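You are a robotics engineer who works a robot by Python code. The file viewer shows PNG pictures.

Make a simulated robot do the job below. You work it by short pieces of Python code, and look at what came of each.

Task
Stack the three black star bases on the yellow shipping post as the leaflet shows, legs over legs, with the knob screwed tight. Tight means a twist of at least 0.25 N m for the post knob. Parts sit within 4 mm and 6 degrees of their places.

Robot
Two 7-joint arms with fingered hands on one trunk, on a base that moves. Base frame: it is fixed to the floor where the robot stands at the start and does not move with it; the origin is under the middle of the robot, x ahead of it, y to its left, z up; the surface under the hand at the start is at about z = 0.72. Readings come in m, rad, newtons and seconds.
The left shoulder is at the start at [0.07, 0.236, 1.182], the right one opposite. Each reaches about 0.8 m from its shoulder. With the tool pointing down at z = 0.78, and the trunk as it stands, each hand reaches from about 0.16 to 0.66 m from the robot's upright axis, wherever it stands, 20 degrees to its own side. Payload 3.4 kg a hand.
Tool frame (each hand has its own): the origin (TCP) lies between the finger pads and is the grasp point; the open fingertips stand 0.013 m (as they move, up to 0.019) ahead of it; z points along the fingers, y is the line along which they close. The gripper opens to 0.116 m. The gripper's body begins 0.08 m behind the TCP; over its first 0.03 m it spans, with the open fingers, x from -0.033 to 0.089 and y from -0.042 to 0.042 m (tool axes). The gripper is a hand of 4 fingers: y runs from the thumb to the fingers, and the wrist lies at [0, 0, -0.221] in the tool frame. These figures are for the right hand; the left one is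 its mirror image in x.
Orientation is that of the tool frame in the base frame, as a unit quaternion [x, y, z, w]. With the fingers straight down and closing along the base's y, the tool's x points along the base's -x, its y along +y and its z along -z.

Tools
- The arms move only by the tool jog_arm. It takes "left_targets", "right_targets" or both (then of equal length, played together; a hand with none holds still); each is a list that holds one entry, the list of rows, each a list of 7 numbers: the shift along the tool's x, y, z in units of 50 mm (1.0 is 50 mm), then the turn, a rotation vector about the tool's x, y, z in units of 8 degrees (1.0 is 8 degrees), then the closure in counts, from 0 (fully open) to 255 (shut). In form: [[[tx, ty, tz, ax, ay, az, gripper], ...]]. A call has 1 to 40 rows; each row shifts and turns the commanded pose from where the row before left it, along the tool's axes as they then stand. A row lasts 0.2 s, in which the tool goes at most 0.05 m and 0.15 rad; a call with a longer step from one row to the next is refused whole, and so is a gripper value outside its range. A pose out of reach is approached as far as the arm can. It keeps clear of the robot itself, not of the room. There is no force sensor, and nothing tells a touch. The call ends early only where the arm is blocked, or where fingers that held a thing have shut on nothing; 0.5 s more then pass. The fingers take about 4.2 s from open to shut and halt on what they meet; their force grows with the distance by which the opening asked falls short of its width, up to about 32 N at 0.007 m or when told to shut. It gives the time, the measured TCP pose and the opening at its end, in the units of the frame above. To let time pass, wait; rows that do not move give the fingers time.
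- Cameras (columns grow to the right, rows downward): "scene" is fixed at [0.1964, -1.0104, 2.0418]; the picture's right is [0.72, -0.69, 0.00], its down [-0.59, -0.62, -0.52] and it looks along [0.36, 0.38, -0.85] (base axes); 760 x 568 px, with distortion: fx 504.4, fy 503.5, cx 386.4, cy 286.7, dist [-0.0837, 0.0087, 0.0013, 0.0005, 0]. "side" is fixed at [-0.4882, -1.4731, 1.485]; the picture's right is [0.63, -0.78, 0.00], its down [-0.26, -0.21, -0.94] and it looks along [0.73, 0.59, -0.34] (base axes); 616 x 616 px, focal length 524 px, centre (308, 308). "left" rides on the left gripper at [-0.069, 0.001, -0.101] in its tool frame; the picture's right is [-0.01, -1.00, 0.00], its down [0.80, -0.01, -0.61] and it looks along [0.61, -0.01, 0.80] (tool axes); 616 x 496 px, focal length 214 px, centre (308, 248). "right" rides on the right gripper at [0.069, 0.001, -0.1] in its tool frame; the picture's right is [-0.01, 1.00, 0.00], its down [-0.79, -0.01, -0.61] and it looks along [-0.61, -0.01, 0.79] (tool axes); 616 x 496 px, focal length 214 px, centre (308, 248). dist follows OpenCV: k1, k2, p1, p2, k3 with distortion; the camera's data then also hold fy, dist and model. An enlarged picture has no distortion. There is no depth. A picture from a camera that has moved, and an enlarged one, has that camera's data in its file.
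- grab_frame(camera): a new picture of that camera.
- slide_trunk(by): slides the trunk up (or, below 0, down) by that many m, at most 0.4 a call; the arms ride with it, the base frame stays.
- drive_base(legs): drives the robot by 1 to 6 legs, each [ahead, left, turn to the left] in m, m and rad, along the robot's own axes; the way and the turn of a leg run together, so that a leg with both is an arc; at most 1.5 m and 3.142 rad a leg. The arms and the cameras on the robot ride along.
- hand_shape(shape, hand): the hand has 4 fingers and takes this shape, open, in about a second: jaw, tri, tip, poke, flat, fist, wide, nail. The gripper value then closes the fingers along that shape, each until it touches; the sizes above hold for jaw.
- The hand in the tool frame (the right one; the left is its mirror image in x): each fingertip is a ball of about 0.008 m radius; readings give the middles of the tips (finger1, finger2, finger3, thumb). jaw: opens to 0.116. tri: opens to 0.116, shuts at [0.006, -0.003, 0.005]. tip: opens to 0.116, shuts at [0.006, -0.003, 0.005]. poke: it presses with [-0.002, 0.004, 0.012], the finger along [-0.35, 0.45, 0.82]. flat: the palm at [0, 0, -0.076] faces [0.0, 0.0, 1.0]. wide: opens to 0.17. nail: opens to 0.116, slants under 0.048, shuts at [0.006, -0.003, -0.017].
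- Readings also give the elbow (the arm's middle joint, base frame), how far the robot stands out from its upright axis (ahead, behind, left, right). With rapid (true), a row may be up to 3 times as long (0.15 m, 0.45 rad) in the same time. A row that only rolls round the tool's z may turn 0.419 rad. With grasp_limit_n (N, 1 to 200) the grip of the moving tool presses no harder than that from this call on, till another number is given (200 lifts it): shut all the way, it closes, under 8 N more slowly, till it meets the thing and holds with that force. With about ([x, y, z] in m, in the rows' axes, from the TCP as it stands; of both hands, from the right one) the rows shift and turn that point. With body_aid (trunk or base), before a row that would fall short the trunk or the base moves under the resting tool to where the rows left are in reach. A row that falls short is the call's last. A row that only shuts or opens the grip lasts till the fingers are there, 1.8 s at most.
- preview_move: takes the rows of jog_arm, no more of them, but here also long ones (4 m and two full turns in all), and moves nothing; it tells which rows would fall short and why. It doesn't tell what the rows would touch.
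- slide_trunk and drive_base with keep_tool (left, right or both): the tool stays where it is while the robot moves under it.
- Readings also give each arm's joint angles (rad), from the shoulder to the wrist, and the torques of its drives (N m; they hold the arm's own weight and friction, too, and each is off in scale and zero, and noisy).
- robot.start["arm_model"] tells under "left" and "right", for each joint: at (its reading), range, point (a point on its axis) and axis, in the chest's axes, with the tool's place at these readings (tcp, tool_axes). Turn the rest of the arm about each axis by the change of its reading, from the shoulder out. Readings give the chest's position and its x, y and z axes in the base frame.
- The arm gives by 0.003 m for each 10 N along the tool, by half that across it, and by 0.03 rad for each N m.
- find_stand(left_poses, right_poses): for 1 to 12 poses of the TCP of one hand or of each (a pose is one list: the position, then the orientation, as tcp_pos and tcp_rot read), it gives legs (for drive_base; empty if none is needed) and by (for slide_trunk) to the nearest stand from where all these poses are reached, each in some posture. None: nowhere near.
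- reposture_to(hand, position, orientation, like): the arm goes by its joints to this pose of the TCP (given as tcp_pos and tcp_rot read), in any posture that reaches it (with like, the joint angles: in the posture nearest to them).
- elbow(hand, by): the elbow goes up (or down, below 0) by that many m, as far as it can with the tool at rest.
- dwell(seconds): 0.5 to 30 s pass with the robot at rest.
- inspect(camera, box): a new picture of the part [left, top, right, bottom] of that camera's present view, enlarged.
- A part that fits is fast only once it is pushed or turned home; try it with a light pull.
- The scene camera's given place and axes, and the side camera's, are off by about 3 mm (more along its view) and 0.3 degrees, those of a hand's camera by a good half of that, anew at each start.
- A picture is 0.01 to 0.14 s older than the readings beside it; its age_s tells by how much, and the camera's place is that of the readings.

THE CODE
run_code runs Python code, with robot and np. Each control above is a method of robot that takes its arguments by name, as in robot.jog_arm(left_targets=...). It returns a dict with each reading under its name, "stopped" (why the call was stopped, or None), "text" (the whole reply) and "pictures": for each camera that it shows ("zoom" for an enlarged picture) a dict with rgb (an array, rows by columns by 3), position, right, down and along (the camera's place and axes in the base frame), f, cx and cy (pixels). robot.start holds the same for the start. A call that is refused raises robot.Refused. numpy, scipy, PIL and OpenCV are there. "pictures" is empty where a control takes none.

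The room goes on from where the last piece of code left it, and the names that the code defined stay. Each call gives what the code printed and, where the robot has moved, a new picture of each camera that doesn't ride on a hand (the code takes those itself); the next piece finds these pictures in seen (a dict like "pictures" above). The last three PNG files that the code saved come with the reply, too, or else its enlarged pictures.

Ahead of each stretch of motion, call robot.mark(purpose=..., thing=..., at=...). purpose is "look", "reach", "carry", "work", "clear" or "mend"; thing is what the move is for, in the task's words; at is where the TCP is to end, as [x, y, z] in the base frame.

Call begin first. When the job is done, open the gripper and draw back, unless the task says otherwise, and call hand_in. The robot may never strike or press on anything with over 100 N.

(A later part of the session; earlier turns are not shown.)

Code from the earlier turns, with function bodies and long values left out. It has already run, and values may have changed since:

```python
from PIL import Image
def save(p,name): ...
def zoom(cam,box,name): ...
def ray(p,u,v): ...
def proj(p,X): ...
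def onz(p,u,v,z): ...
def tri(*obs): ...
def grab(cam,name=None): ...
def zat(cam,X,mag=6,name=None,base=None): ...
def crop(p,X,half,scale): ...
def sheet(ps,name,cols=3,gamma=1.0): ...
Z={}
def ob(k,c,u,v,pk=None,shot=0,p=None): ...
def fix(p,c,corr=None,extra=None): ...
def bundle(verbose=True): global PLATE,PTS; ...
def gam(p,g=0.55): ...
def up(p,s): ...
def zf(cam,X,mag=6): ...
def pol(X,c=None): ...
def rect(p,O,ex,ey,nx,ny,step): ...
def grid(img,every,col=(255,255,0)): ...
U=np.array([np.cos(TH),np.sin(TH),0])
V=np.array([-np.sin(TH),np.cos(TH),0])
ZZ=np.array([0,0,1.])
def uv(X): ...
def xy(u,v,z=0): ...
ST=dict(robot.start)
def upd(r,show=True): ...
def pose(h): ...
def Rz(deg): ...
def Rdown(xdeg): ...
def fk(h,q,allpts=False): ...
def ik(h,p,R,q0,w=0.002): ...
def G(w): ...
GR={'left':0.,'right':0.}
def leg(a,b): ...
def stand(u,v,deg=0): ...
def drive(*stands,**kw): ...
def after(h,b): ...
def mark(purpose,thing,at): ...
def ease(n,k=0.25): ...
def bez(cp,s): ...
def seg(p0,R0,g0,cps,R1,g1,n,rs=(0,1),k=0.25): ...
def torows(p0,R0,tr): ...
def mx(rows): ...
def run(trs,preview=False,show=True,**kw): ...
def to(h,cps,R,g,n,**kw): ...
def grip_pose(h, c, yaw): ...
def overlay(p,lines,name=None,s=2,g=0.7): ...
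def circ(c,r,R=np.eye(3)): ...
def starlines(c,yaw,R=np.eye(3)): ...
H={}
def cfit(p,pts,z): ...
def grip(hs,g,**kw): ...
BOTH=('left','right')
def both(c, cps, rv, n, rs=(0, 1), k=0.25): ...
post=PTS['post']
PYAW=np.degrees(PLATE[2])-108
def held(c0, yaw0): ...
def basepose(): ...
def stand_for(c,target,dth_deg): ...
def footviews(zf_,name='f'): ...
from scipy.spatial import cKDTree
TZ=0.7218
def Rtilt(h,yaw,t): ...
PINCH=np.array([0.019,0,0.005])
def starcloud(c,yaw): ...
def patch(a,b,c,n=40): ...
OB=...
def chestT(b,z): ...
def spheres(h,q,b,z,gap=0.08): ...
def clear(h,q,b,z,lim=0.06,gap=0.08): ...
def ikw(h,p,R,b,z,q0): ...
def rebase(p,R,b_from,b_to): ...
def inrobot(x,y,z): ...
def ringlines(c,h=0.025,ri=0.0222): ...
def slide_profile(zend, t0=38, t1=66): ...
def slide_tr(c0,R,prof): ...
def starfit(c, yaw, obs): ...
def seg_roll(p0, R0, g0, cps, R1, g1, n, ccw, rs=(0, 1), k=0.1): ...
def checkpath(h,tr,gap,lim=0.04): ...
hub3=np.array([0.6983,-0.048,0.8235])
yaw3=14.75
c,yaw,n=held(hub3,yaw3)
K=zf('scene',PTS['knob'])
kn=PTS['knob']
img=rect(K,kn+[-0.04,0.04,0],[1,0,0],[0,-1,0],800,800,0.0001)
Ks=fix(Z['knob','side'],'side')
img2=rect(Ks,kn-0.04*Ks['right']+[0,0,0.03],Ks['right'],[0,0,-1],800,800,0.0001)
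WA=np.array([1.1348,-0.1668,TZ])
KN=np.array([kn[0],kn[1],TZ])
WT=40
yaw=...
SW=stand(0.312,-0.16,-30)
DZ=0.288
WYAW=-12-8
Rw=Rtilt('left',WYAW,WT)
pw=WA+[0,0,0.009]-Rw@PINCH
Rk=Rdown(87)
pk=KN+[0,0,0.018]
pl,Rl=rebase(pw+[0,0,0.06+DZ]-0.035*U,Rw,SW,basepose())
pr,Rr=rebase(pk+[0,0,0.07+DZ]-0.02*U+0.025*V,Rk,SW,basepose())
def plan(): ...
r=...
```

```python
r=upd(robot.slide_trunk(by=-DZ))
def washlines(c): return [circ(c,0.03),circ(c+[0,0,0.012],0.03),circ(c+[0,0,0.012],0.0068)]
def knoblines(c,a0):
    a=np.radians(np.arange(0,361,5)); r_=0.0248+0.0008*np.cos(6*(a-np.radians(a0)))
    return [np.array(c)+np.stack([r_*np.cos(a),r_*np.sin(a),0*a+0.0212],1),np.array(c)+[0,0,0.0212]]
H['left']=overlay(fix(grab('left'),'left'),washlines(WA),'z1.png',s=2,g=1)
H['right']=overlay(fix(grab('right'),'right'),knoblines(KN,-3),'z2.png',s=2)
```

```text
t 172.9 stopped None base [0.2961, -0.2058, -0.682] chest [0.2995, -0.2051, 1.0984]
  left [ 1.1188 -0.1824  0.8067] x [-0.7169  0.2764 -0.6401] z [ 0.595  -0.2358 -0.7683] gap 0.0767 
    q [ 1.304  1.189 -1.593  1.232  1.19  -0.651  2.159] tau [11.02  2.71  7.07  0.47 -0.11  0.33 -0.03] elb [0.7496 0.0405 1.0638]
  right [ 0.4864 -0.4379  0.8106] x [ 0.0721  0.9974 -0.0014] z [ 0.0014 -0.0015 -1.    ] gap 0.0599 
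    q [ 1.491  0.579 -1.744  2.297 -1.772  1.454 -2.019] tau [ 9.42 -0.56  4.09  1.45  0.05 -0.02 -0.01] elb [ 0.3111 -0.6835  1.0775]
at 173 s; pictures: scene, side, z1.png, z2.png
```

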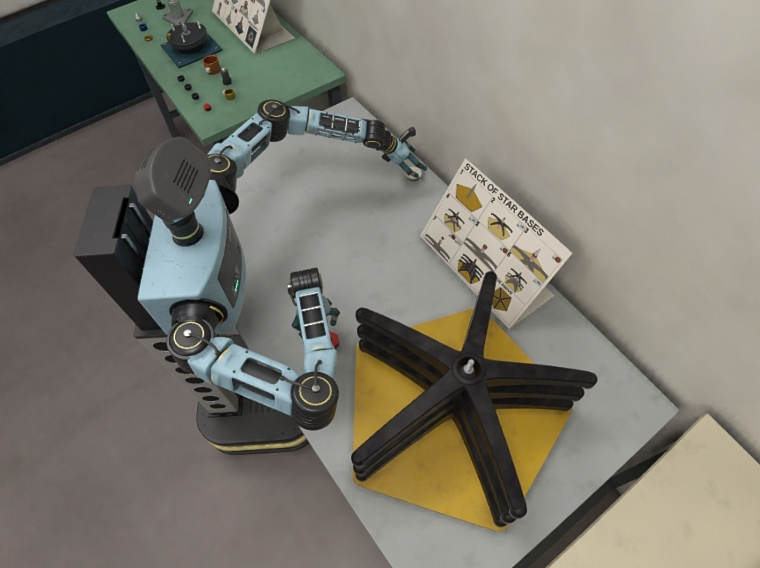

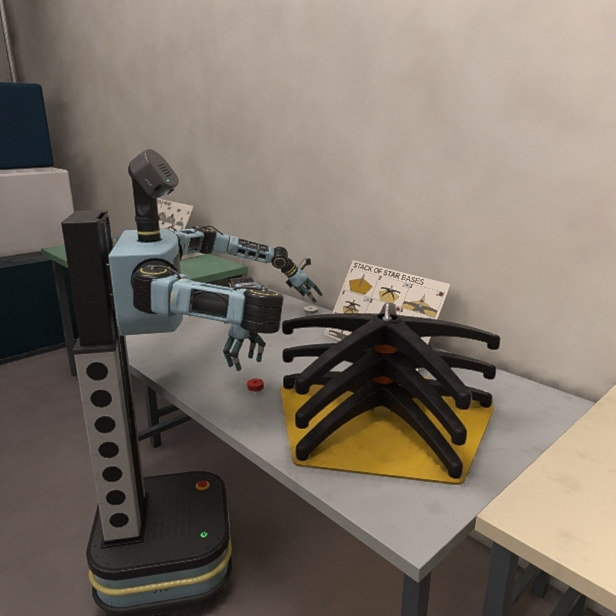

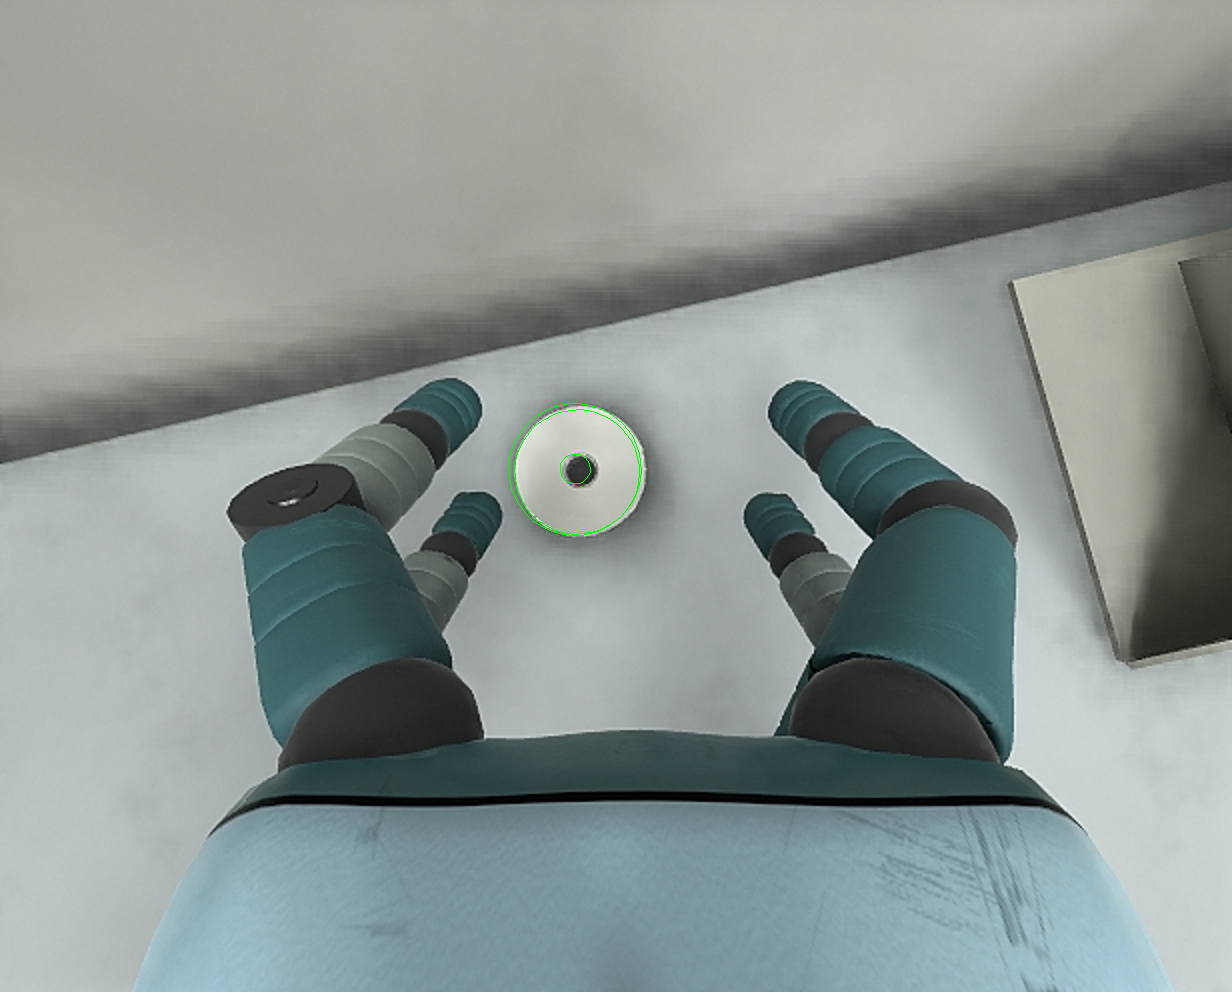

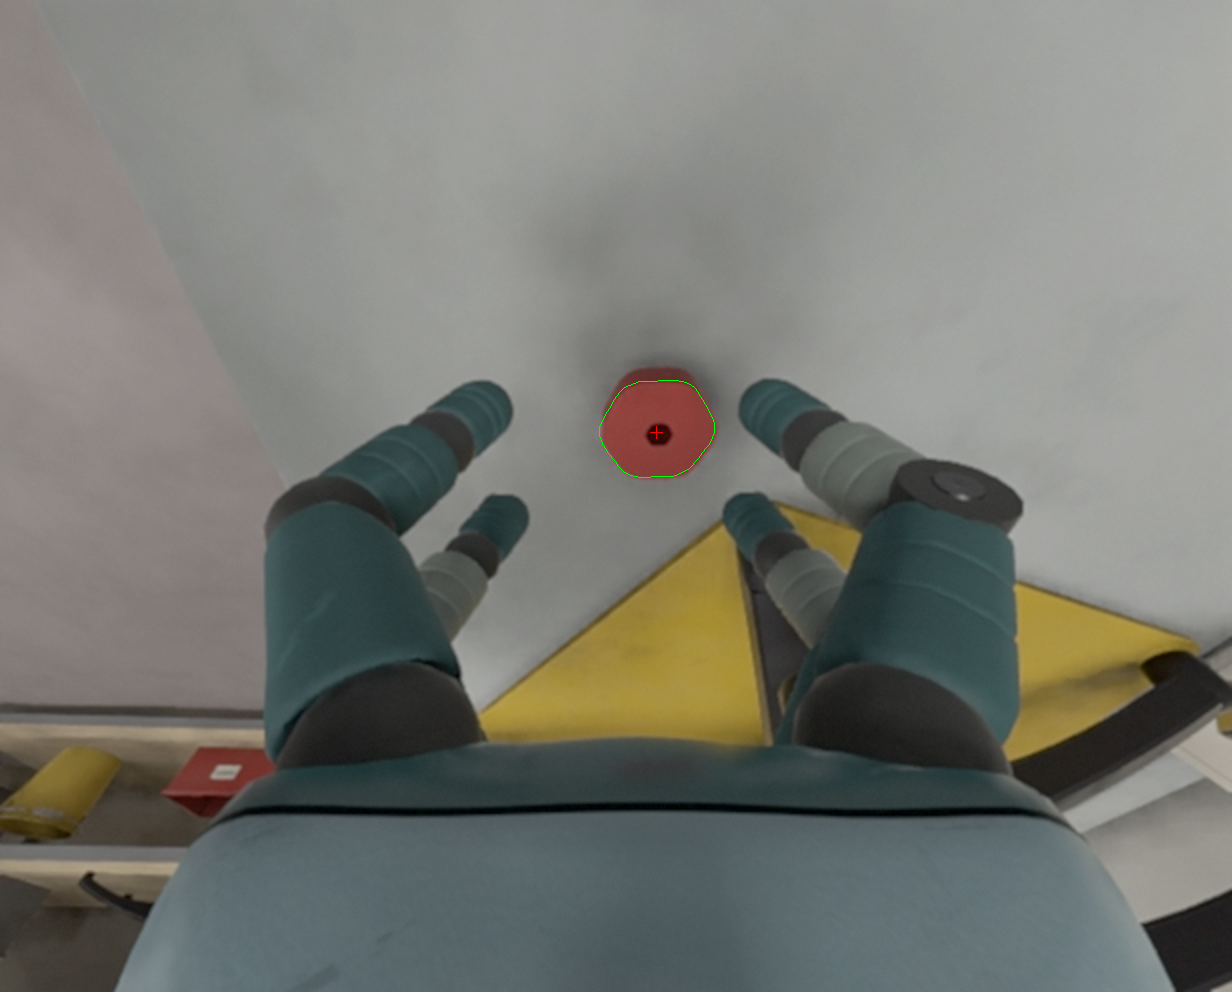

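```python
WA=WA+[-0.0004,-0.0006,0]
Rw=Rtilt('left',WYAW-1,WT); pw=WA+[0,0,0.0085]-Rw@PINCH; pk=KN+[0.0003,-0.0004,0.0178]
trs={'left':to('left',[pw+[0,0,0.035],pw],Rw,None,7),'right':to('right',[pk+[0,0,0.04],pk],Rk,G(0.054),7)}
r=run(trs,preview=True)
if 'every row is in reach' in r['text']:
    r=run(trs)
    p,R=pose('left'); print('pinch',p+R@PINCH-WA,ST['left_fingertips']); print(pose('right')[0]-KN)
    H['left']=overlay(fix(grab('left'),'left'),washlines(WA),None,s=1.3,g=1)
    H['right']=overlay(fix(grab('right'),'right'),knoblines(KN,-3),None,s=1.3)
    sheet([H['left'],H['right']],'z1.png',cols=2)
    sheet([crop(zf('side',X+[0,0,0.015]),X+[0,0,0.015],130,2.5) for X in(WA,KN)],'z2.png',cols=2,gamma=0.8)
```

```text
left 7 rows max (0.0117, 0.001)
right 7 rows max (0.0135, 0.003)
every row is in reach
left fingertips at the last pose, as now bent (base frame): [[1.179, -0.134, 0.754], [1.152, -0.122, 0.729], [1.119, -0.209, 0.729], [1.145, -0.219, 0.753]]
right fingertips at the last pose, as now bent (base frame): [[0.542, -0.446, 0.735], [0.54, -0.484, 0.734], [0.464, -0.48, 0.734], [0.466, -0.442, 0.734]]
left 7 rows max (0.0117, 0.001)
right 7 rows max (0.0135, 0.003)
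t 174.6 stopped None base [0.2961, -0.2058, -0.682] chest [0.2996, -0.2053, 1.0986]
  left [ 1.1456 -0.1697  0.7463] x [-0.7179  0.2728 -0.6404] z [ 0.5983 -0.2285 -0.768 ] gap 0.0767 
    q [ 1.169  1.014 -1.567  0.894  1.363 -0.497  1.943] tau [11.12  3.34  6.12 -0.05 -0.04  0.48 -0.03] elb [0.7541 0.0045 1.034 ]
  right [ 0.5026 -0.4618  0.7397] x [ 0.0552  0.9985 -0.0002] z [-0.0057  0.0002 -1.    ] gap 0.0541 
    q [ 1.377  0.576 -1.861  2.126 -1.923  1.333 -2.154] tau [ 8.98 -0.47  3.77  2.4  -0.06 -0.11  0.04] elb [ 0.3082 -0.6812  1.0444]
pinch [0.0006 0.0017 0.0085] [[-0.0195, 0.0468, 0.0043], [0.0186, 0.0467, 0.0046], [0.0191, -0.0461, 0.0051], [-0.0178, -0.0465, 0.0047]]
[0.0006 0.0009 0.0179]
at 175 s; pictures: scene, side, z1.png, z2.png
```

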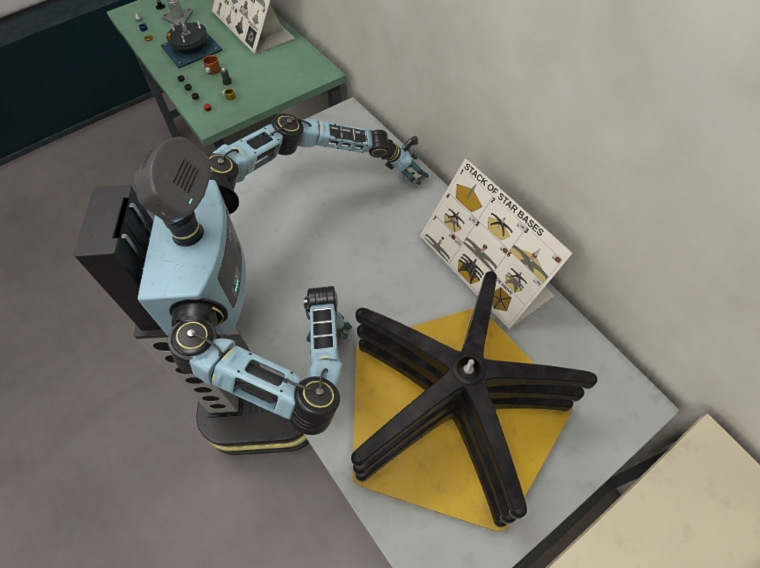

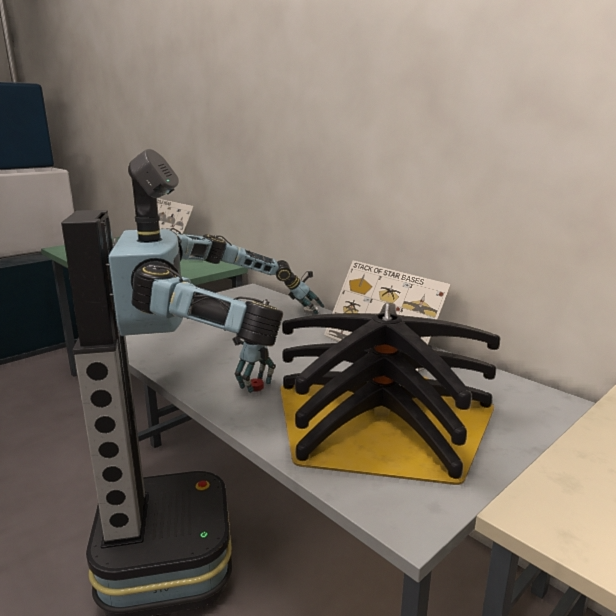

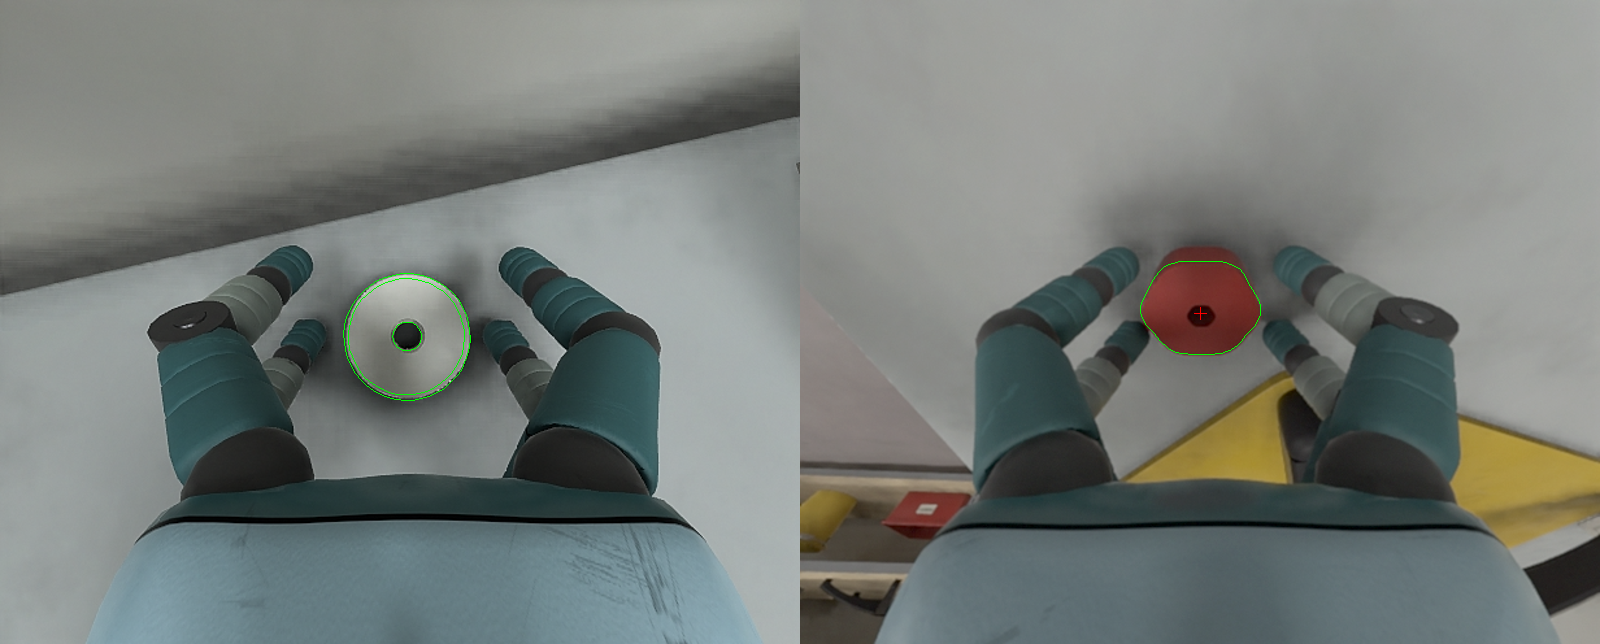

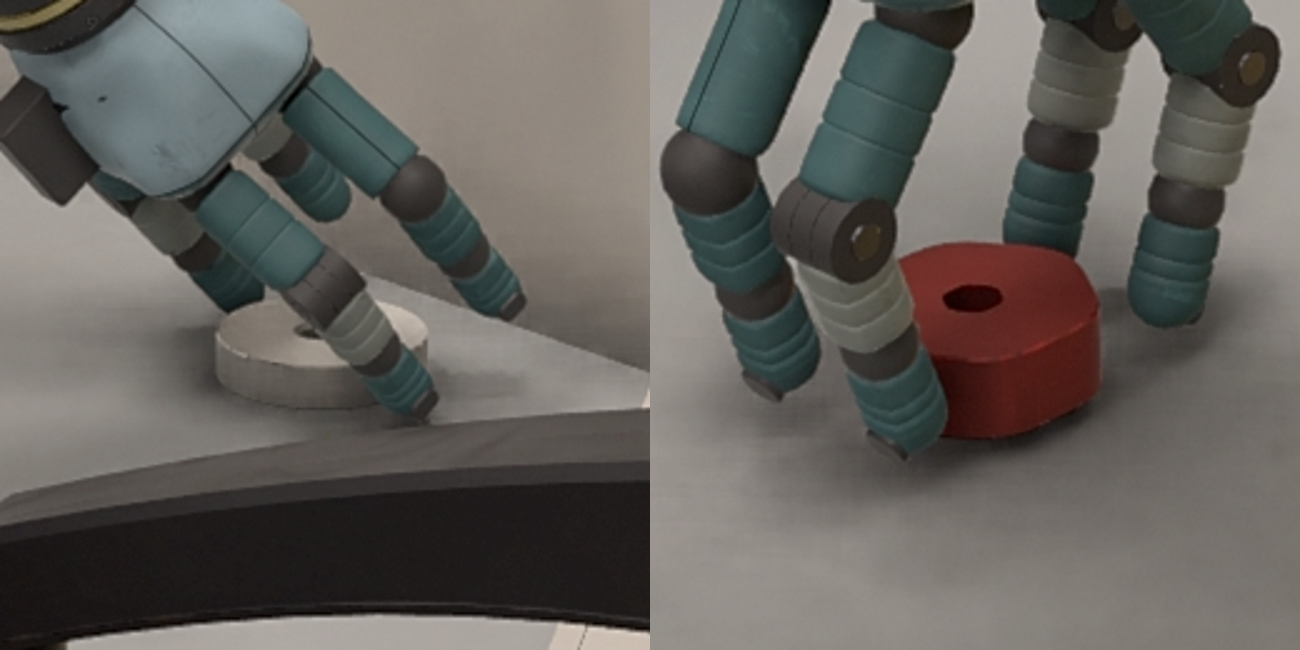

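```python
GR['left']=G(0.052); GR['right']=G(0.026)
r=upd(robot.jog_arm(left_targets=[[[0,0,0,0,0,0,GR['left']]]],right_targets=[[[0,0,0,0,0,0,GR['right']]]],grasp_limit_n=12))
print(ST['left_fingertips'],ST['right_fingertips'])
def hz(h,mag=2.5):
    p,R=pose(h); return zf(h,p+R@(PINCH if h=='left' else np.zeros(3)),mag)
g1=[hz(h) for h in BOTH]
GW=pose('left'); GK=pose('right')
mark('carry','washer and post knob',[post[0],post[1],1.035])
p0=pose('left')[0]; p1=pose('right')[0]
r=run({'left':to('left',[p0+[0,0,0.025],p0+[0,0,0.05]-0.02*U],None,None,5),'right':to('right',[p1+[0,0,0.025],p1+[0,0,0.05]-0.015*U+0.015*V],None,None,5)})
print(ST['left_fingertips'],ST['right_fingertips'])
g2=[hz(h) for h in BOTH]
sheet(g1+g2,'z1.png',cols=2,gamma=0.8)
sheet([crop(zf('side',X),X,130,2.5) for X in(pose('left')[0],pose('right')[0])],'z2.png',cols=2,gamma=0.8)
```

```text
t 176.4 stopped None base [0.2961, -0.2058, -0.682] chest [0.2995, -0.2053, 1.0986]
  left [ 1.1456 -0.1697  0.7462] x [-0.7179  0.2735 -0.6402] z [ 0.5987 -0.2266 -0.7682] gap 0.0532 
    q [ 1.169  1.014 -1.567  0.894  1.361 -0.497  1.944] tau [11.64  3.51  5.93  0.07 -0.1   0.37  0.  ] elb [0.7541 0.0045 1.034 ]
  right [ 0.5026 -0.4617  0.7395] x [ 0.0552  0.9985 -0.0002] z [-0.0057  0.0002 -1.    ] gap 0.0359 
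    q [ 1.377  0.576 -1.861  2.128 -1.925  1.332 -2.154] tau [ 9.41 -0.66  4.16  2.18  0.02 -0.03 -0.02] elb [ 0.3082 -0.6812  1.0444]
[[-0.0187, 0.0332, 0.004], [0.0186, 0.0355, 0.005], [0.019, -0.0357, 0.0048], [-0.0181, -0.0337, 0.0055]] [[0.0187, 0.0251, 0.0049], [-0.019, 0.026, 0.004], [-0.0189, -0.0263, 0.0041], [0.0179, -0.0234, 0.0039]]
left 5 rows max (0.0134, 0.0)
right 5 rows max (0.0135, 0.0)
t 178.0 stopped None base [0.2961, -0.2058, -0.682] chest [0.2996, -0.2052, 1.0986]
  left [ 1.126  -0.1673  0.7945] x [-0.7179  0.2735 -0.6402] z [ 0.5987 -0.2266 -0.7682] gap 0.0527 
    q [ 1.248  1.183 -1.552  1.182  1.21  -0.621  2.112] tau [11.25  3.69  7.55  0.37 -0.12  0.34 -0.03] elb [0.7454 0.044  1.0586]
  right [ 0.4901 -0.4466  0.789 ] x [ 0.0552  0.9985 -0.003 ] z [-0.0057 -0.0027 -1.    ] gap 0.0355 
    q [ 1.45   0.593 -1.784  2.257 -1.827  1.422 -2.077] tau [ 9.35 -1.02  4.2   1.5   0.07 -0.06 -0.06] elb [ 0.3067 -0.6846  1.0635]
[[-0.0187, 0.0332, 0.004], [0.0186, 0.0355, 0.005], [0.019, -0.0357, 0.0048], [-0.0181, -0.0337, 0.0055]] [[0.0186, 0.0242, 0.0035], [-0.0188, 0.0243, 0.0042], [-0.0189, -0.0263, 0.0041], [0.0179, -0.0234, 0.0039]]
at 178 s; pictures: scene, side, z1.png, z2.png
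```

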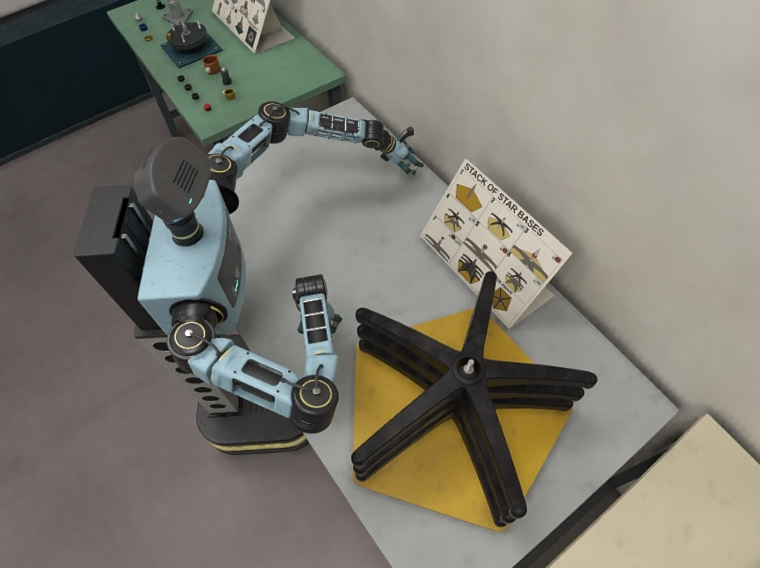

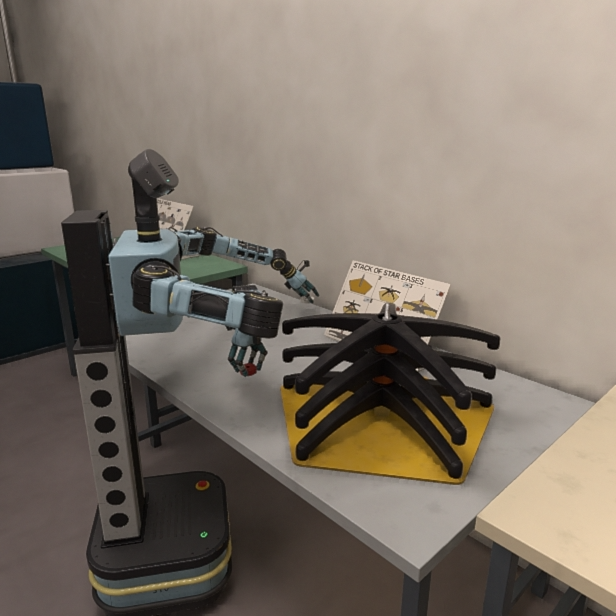

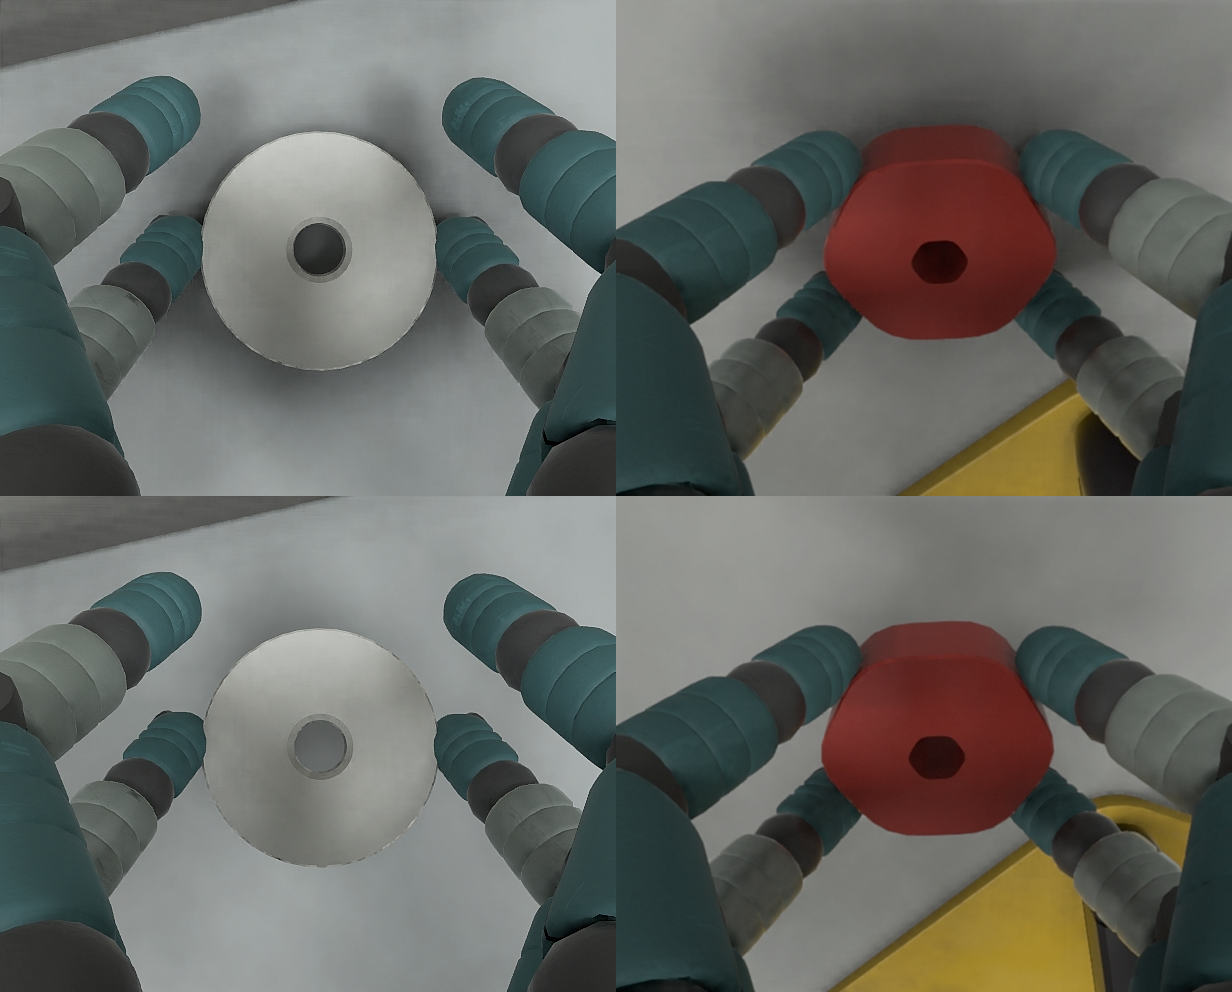

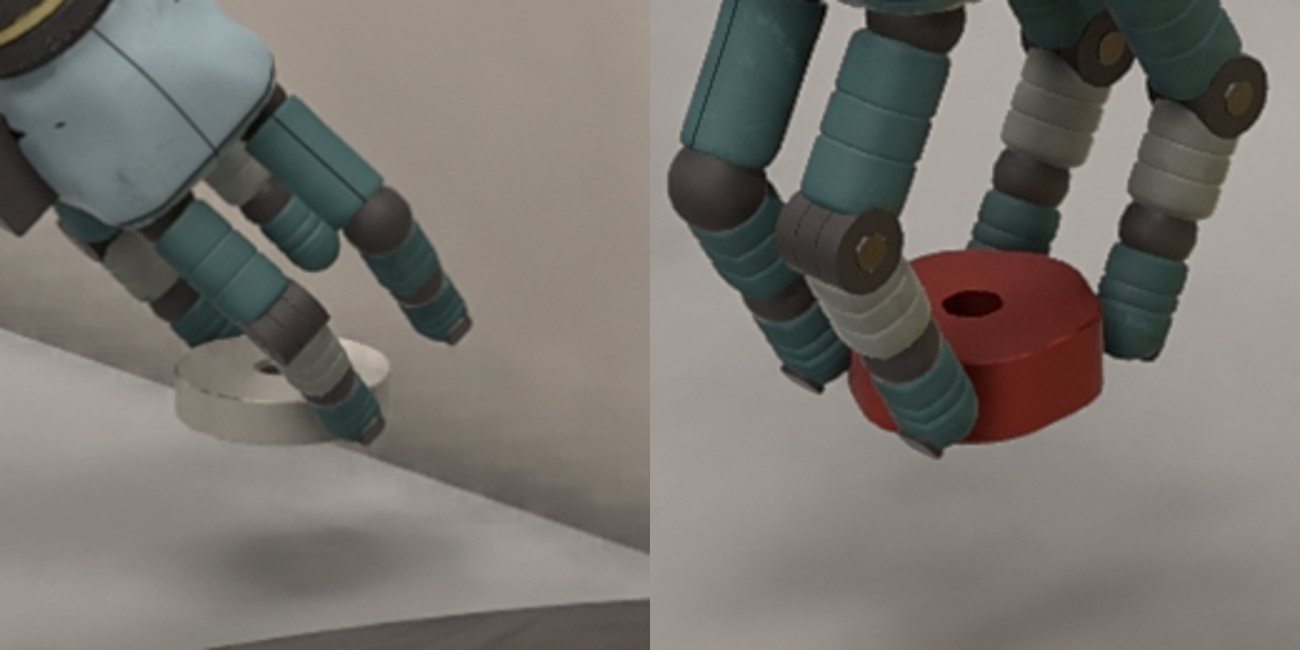

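```python
r=upd(robot.slide_trunk(by=0.29))
SK=stand(0.25,-0.51,-22)
Rp=Rz(-88-(WYAW-1))@GW[1]; pp=np.array([post[0],post[1],1.048+0.016+0.0085])-Rp@PINCH
pl,Rl=rebase(pp,Rp,SK,basepose()); print(uv(pl))
p,R=pose('left')
trs={'left':to('left',[(p+pl)/2+[0,0,0.01],pl],Rl,None,16,k=0.2)}
r=run(trs,preview=True)
if 'every row is in reach' in r['text']:
    r=run(trs)
    mark('carry','washer',[post[0],post[1],1.034])
    r=drive(SK)
    p,R=pose('left'); cr=p+R@PINCH-[0,0,0.0085]; print(cr-post)
    W1=[overlay(crop(zf(c_,cr),cr,150,2),washlines(cr)+[post],s=1,g=1) for c_ in('scene','side')]; sheet(W1,'z2.png',cols=2)
    W2=overlay(hz('left',3),washlines(cr)+[post],'z1.png',s=1.5,g=1)
```

```text
t 182.2 stopped None base [0.2961, -0.2058, -0.682] chest [0.2993, -0.2047, 1.3908]
  left [ 1.1269 -0.1674  1.0848] x [-0.7179  0.2735 -0.6402] z [ 0.5987 -0.2266 -0.7682] gap 0.0526 
    q [ 1.26   1.182 -1.578  1.18   1.215 -0.609  2.115] tau [11.17  3.4   7.36  0.64 -0.23  0.38  0.01] elb [0.7482 0.0431 1.3514]
  right [ 0.4898 -0.4464  1.0793] x [ 0.0552  0.9985 -0.0002] z [-0.0057  0.0002 -1.    ] gap 0.036 
    q [ 1.449  0.592 -1.792  2.255 -1.834  1.414 -2.077] tau [ 9.39 -0.09  4.13  2.06  0.04 -0.01  0.02] elb [ 0.303  -0.6856  1.3537]
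[ 0.7537 -0.4793  1.0885]
left 16 rows max (0.0444, 0.097)
every row is in reach
left fingertips at the last pose, as now bent (base frame): [[0.71, -0.6, 1.098], [0.714, -0.571, 1.073], [0.645, -0.563, 1.072], [0.642, -0.591, 1.096]]
left 16 rows max (0.0444, 0.097)
t 186.0 stopped None base [0.2961, -0.2058, -0.682] chest [0.299, -0.2066, 1.3908]
  left [ 0.6772 -0.5814  1.0874] x [ 0.0959  0.7639 -0.6382] z [-0.0751 -0.6337 -0.7699] gap 0.0523 
    q [ 1.307  0.468 -1.656  1.628  1.129 -0.709  1.857] tau [12.53 -0.27  8.2   2.34 -0.19  0.55  0.04] elb [ 0.7532 -0.1463  1.3234]
  right [ 0.489 -0.448  1.079] x [ 0.0552  0.9985 -0.0001] z [-0.0028  0.0001 -1.    ] gap 0.0361 
    q [ 1.45   0.59  -1.791  2.255 -1.833  1.417 -2.073] tau [ 9.18 -0.2   4.11  1.79  0.   -0.06 -0.04] elb [ 0.3072 -0.6835  1.3566]
legs [[0.09118965120932858, -0.34323472613134703, 0.15934776216104085]] target [ 0.1766 -0.5398 -0.5236]
t 189.2 stopped None base [0.1731, -0.5437, -0.528] chest [0.1779, -0.5427, 1.3906]
  left [ 0.6101 -0.8527  1.0868] x [-0.0288  0.7689 -0.6387] z [ 0.0284 -0.638  -0.7695] gap 0.0522 
    q [ 1.307  0.469 -1.656  1.628  1.129 -0.709  1.857] tau [12.82 -0.62  8.11  1.75 -0.04  0.52 -0.03] elb [ 0.6142 -0.4131  1.3232]
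  right [ 0.4035 -0.7495  1.0784] x [-0.1031  0.9947  0.0001] z [-0.0028 -0.0001 -1.    ] gap 0.0361 
    q [ 1.45   0.59  -1.792  2.257 -1.833  1.417 -2.073] tau [ 9.32 -1.03  4.1   1.44  0.02 -0.02 -0.06] elb [ 0.2597 -1.0119  1.3577]
[-0.0045 -0.0047  0.0145]
at 189 s; pictures: scene, side, z2.png, z1.png
```

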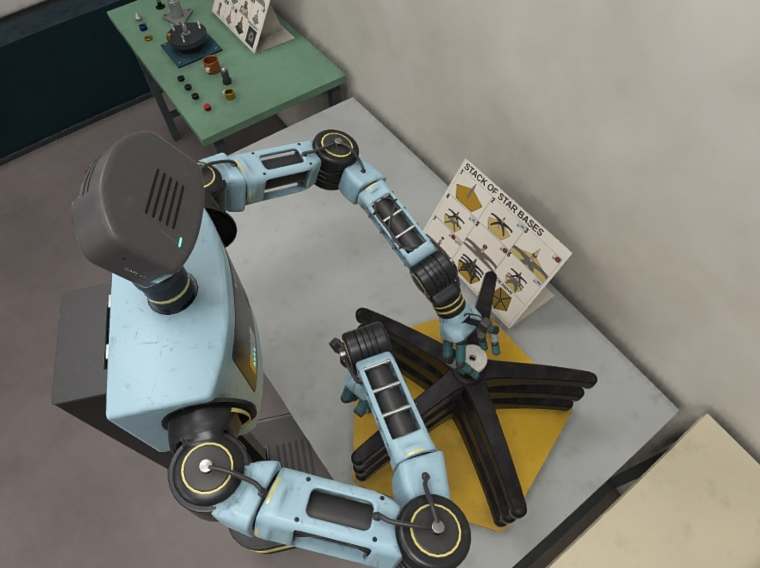

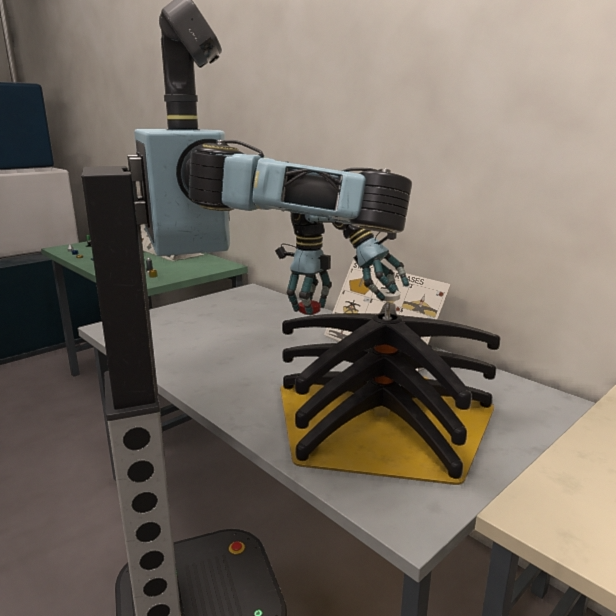

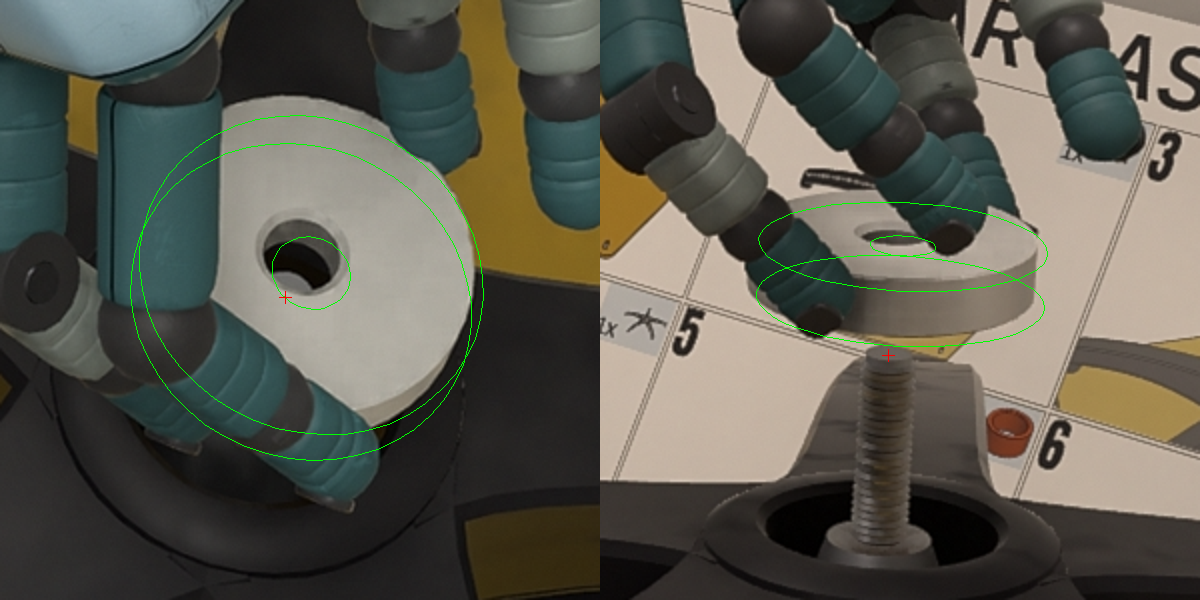

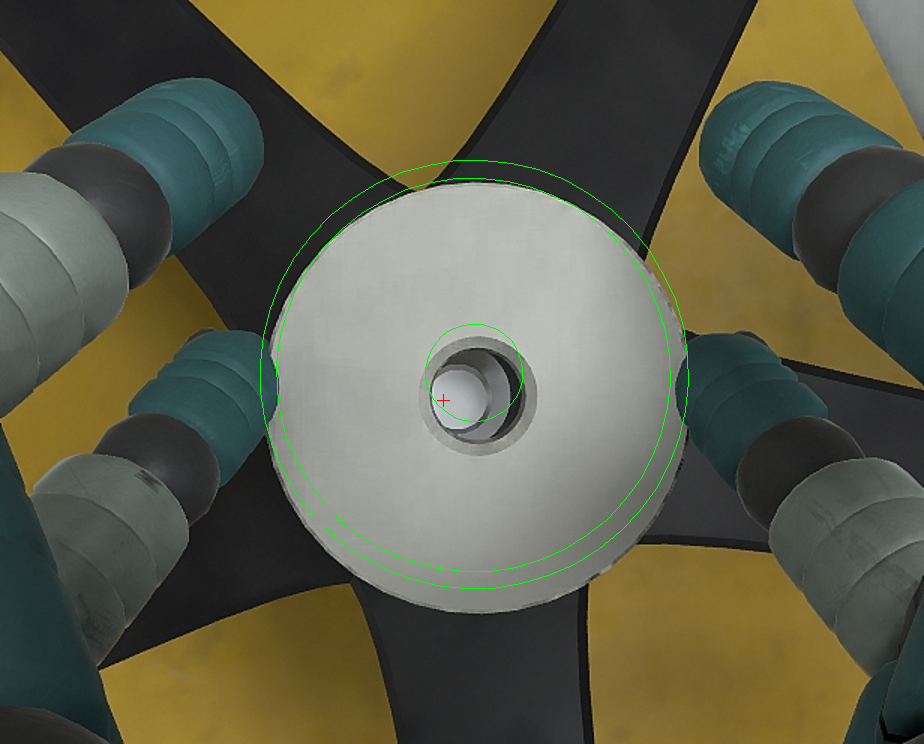

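```python
X,e=tri((W1[0],302,257),(W1[1],292,235)); d1=post-X; print(X,e,d1)
d2=onz(W2,453,397,post[2])-onz(W2,478.5,395,X[2]); print(d2)
d=(d1+d2)/2; d[2]=0
p,R=pose('left'); drop=X[2]-0.012-post[2]
r=run({'left':to('left',[p+d+[0,0,-0.005],p+d+[0,0,-drop+0.003]],None,None,4)})
p,R=pose('left'); ideal=np.array([post[0],post[1],post[2]+0.003])
W1=[overlay(crop(zf(c_,ideal),ideal,150,2),washlines(ideal)+[post],s=1,g=1) for c_ in('scene','side')]; sheet(W1,'z2.png',cols=2)
W2=overlay(hz('left',6),[],'z1.png',s=1.5,g=1)
```

```text
[ 0.61   -0.8384  1.0761] [0.0001, 0.0001] [ 0.0043  0.0018 -0.0283]
[ 0.0037  0.0009 -0.0283]
left 4 rows max (0.0043, 0.0)
t 191.5 stopped None base [0.1732, -0.5438, -0.528] chest [0.1776, -0.5433, 1.3904]
  left [ 0.6151 -0.8501  1.0731] x [-0.0288  0.7689 -0.6387] z [ 0.0284 -0.638  -0.7695] gap 0.0522 
    q [ 1.283  0.469 -1.662  1.6    1.127 -0.682  1.831] tau [12.83 -0.59  8.1   2.13 -0.09  0.45 -0.02] elb [ 0.6149 -0.4112  1.3135]
  right [ 0.4035 -0.75    1.0783] x [-0.1031  0.9947  0.0001] z [-0.0028 -0.0001 -1.    ] gap 0.0354 
    q [ 1.45   0.59  -1.792  2.257 -1.833  1.417 -2.073] tau [ 9.35 -0.66  4.14  1.8   0.02 -0.02 -0.03] elb [ 0.2597 -1.0119  1.3577]
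at 191 s; pictures: scene, side, z2.png, z1.png
```

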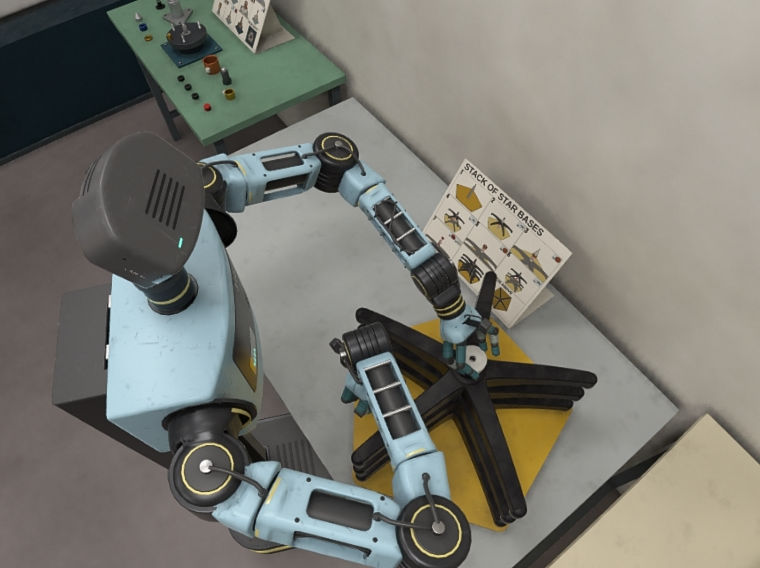

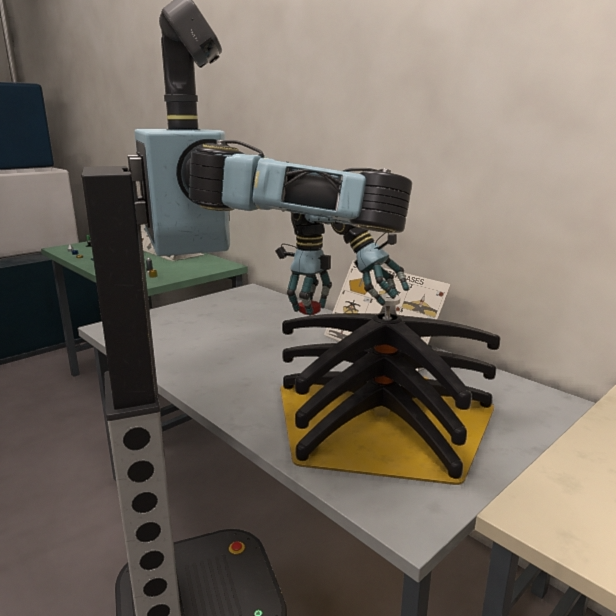

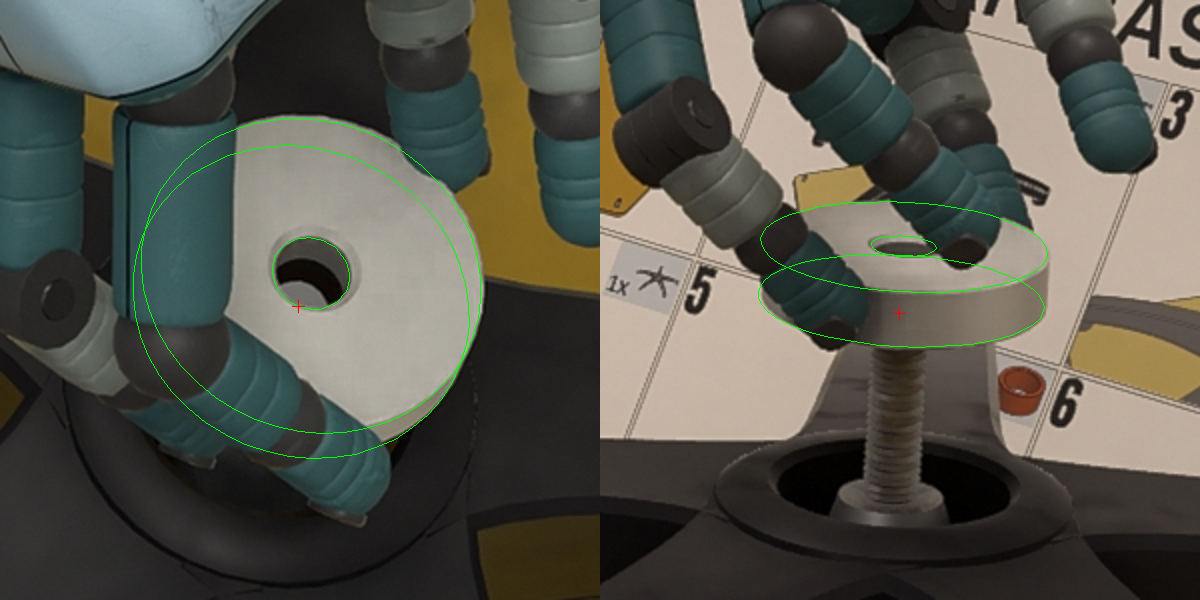

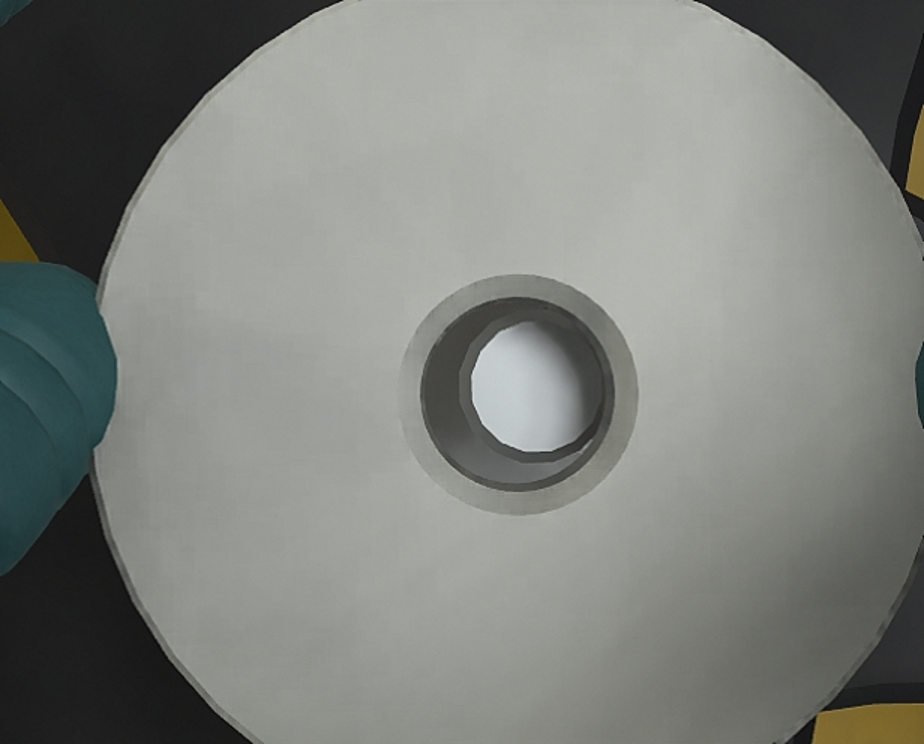

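```python
W1=[overlay(crop(zf(c_,ideal),ideal+[0,0,0.006],100,3.5),washlines(ideal)+[post,circ(post,0.005)],s=1,g=1) for c_ in('scene','side')]; sheet(W1,'z2.png',cols=2)
W2=overlay(hz('left',6),[],'z1.png',s=1.5,g=1)
print(proj(W2,W2['position']-ZZ),W2['right'],W2['down'])
```

```text
[[482.7385 361.5022]] [-0.9988 -0.0472 -0.0013] [-0.0471  0.998  -0.0413]
at 191 s; pictures: z2.png, z1.png
```

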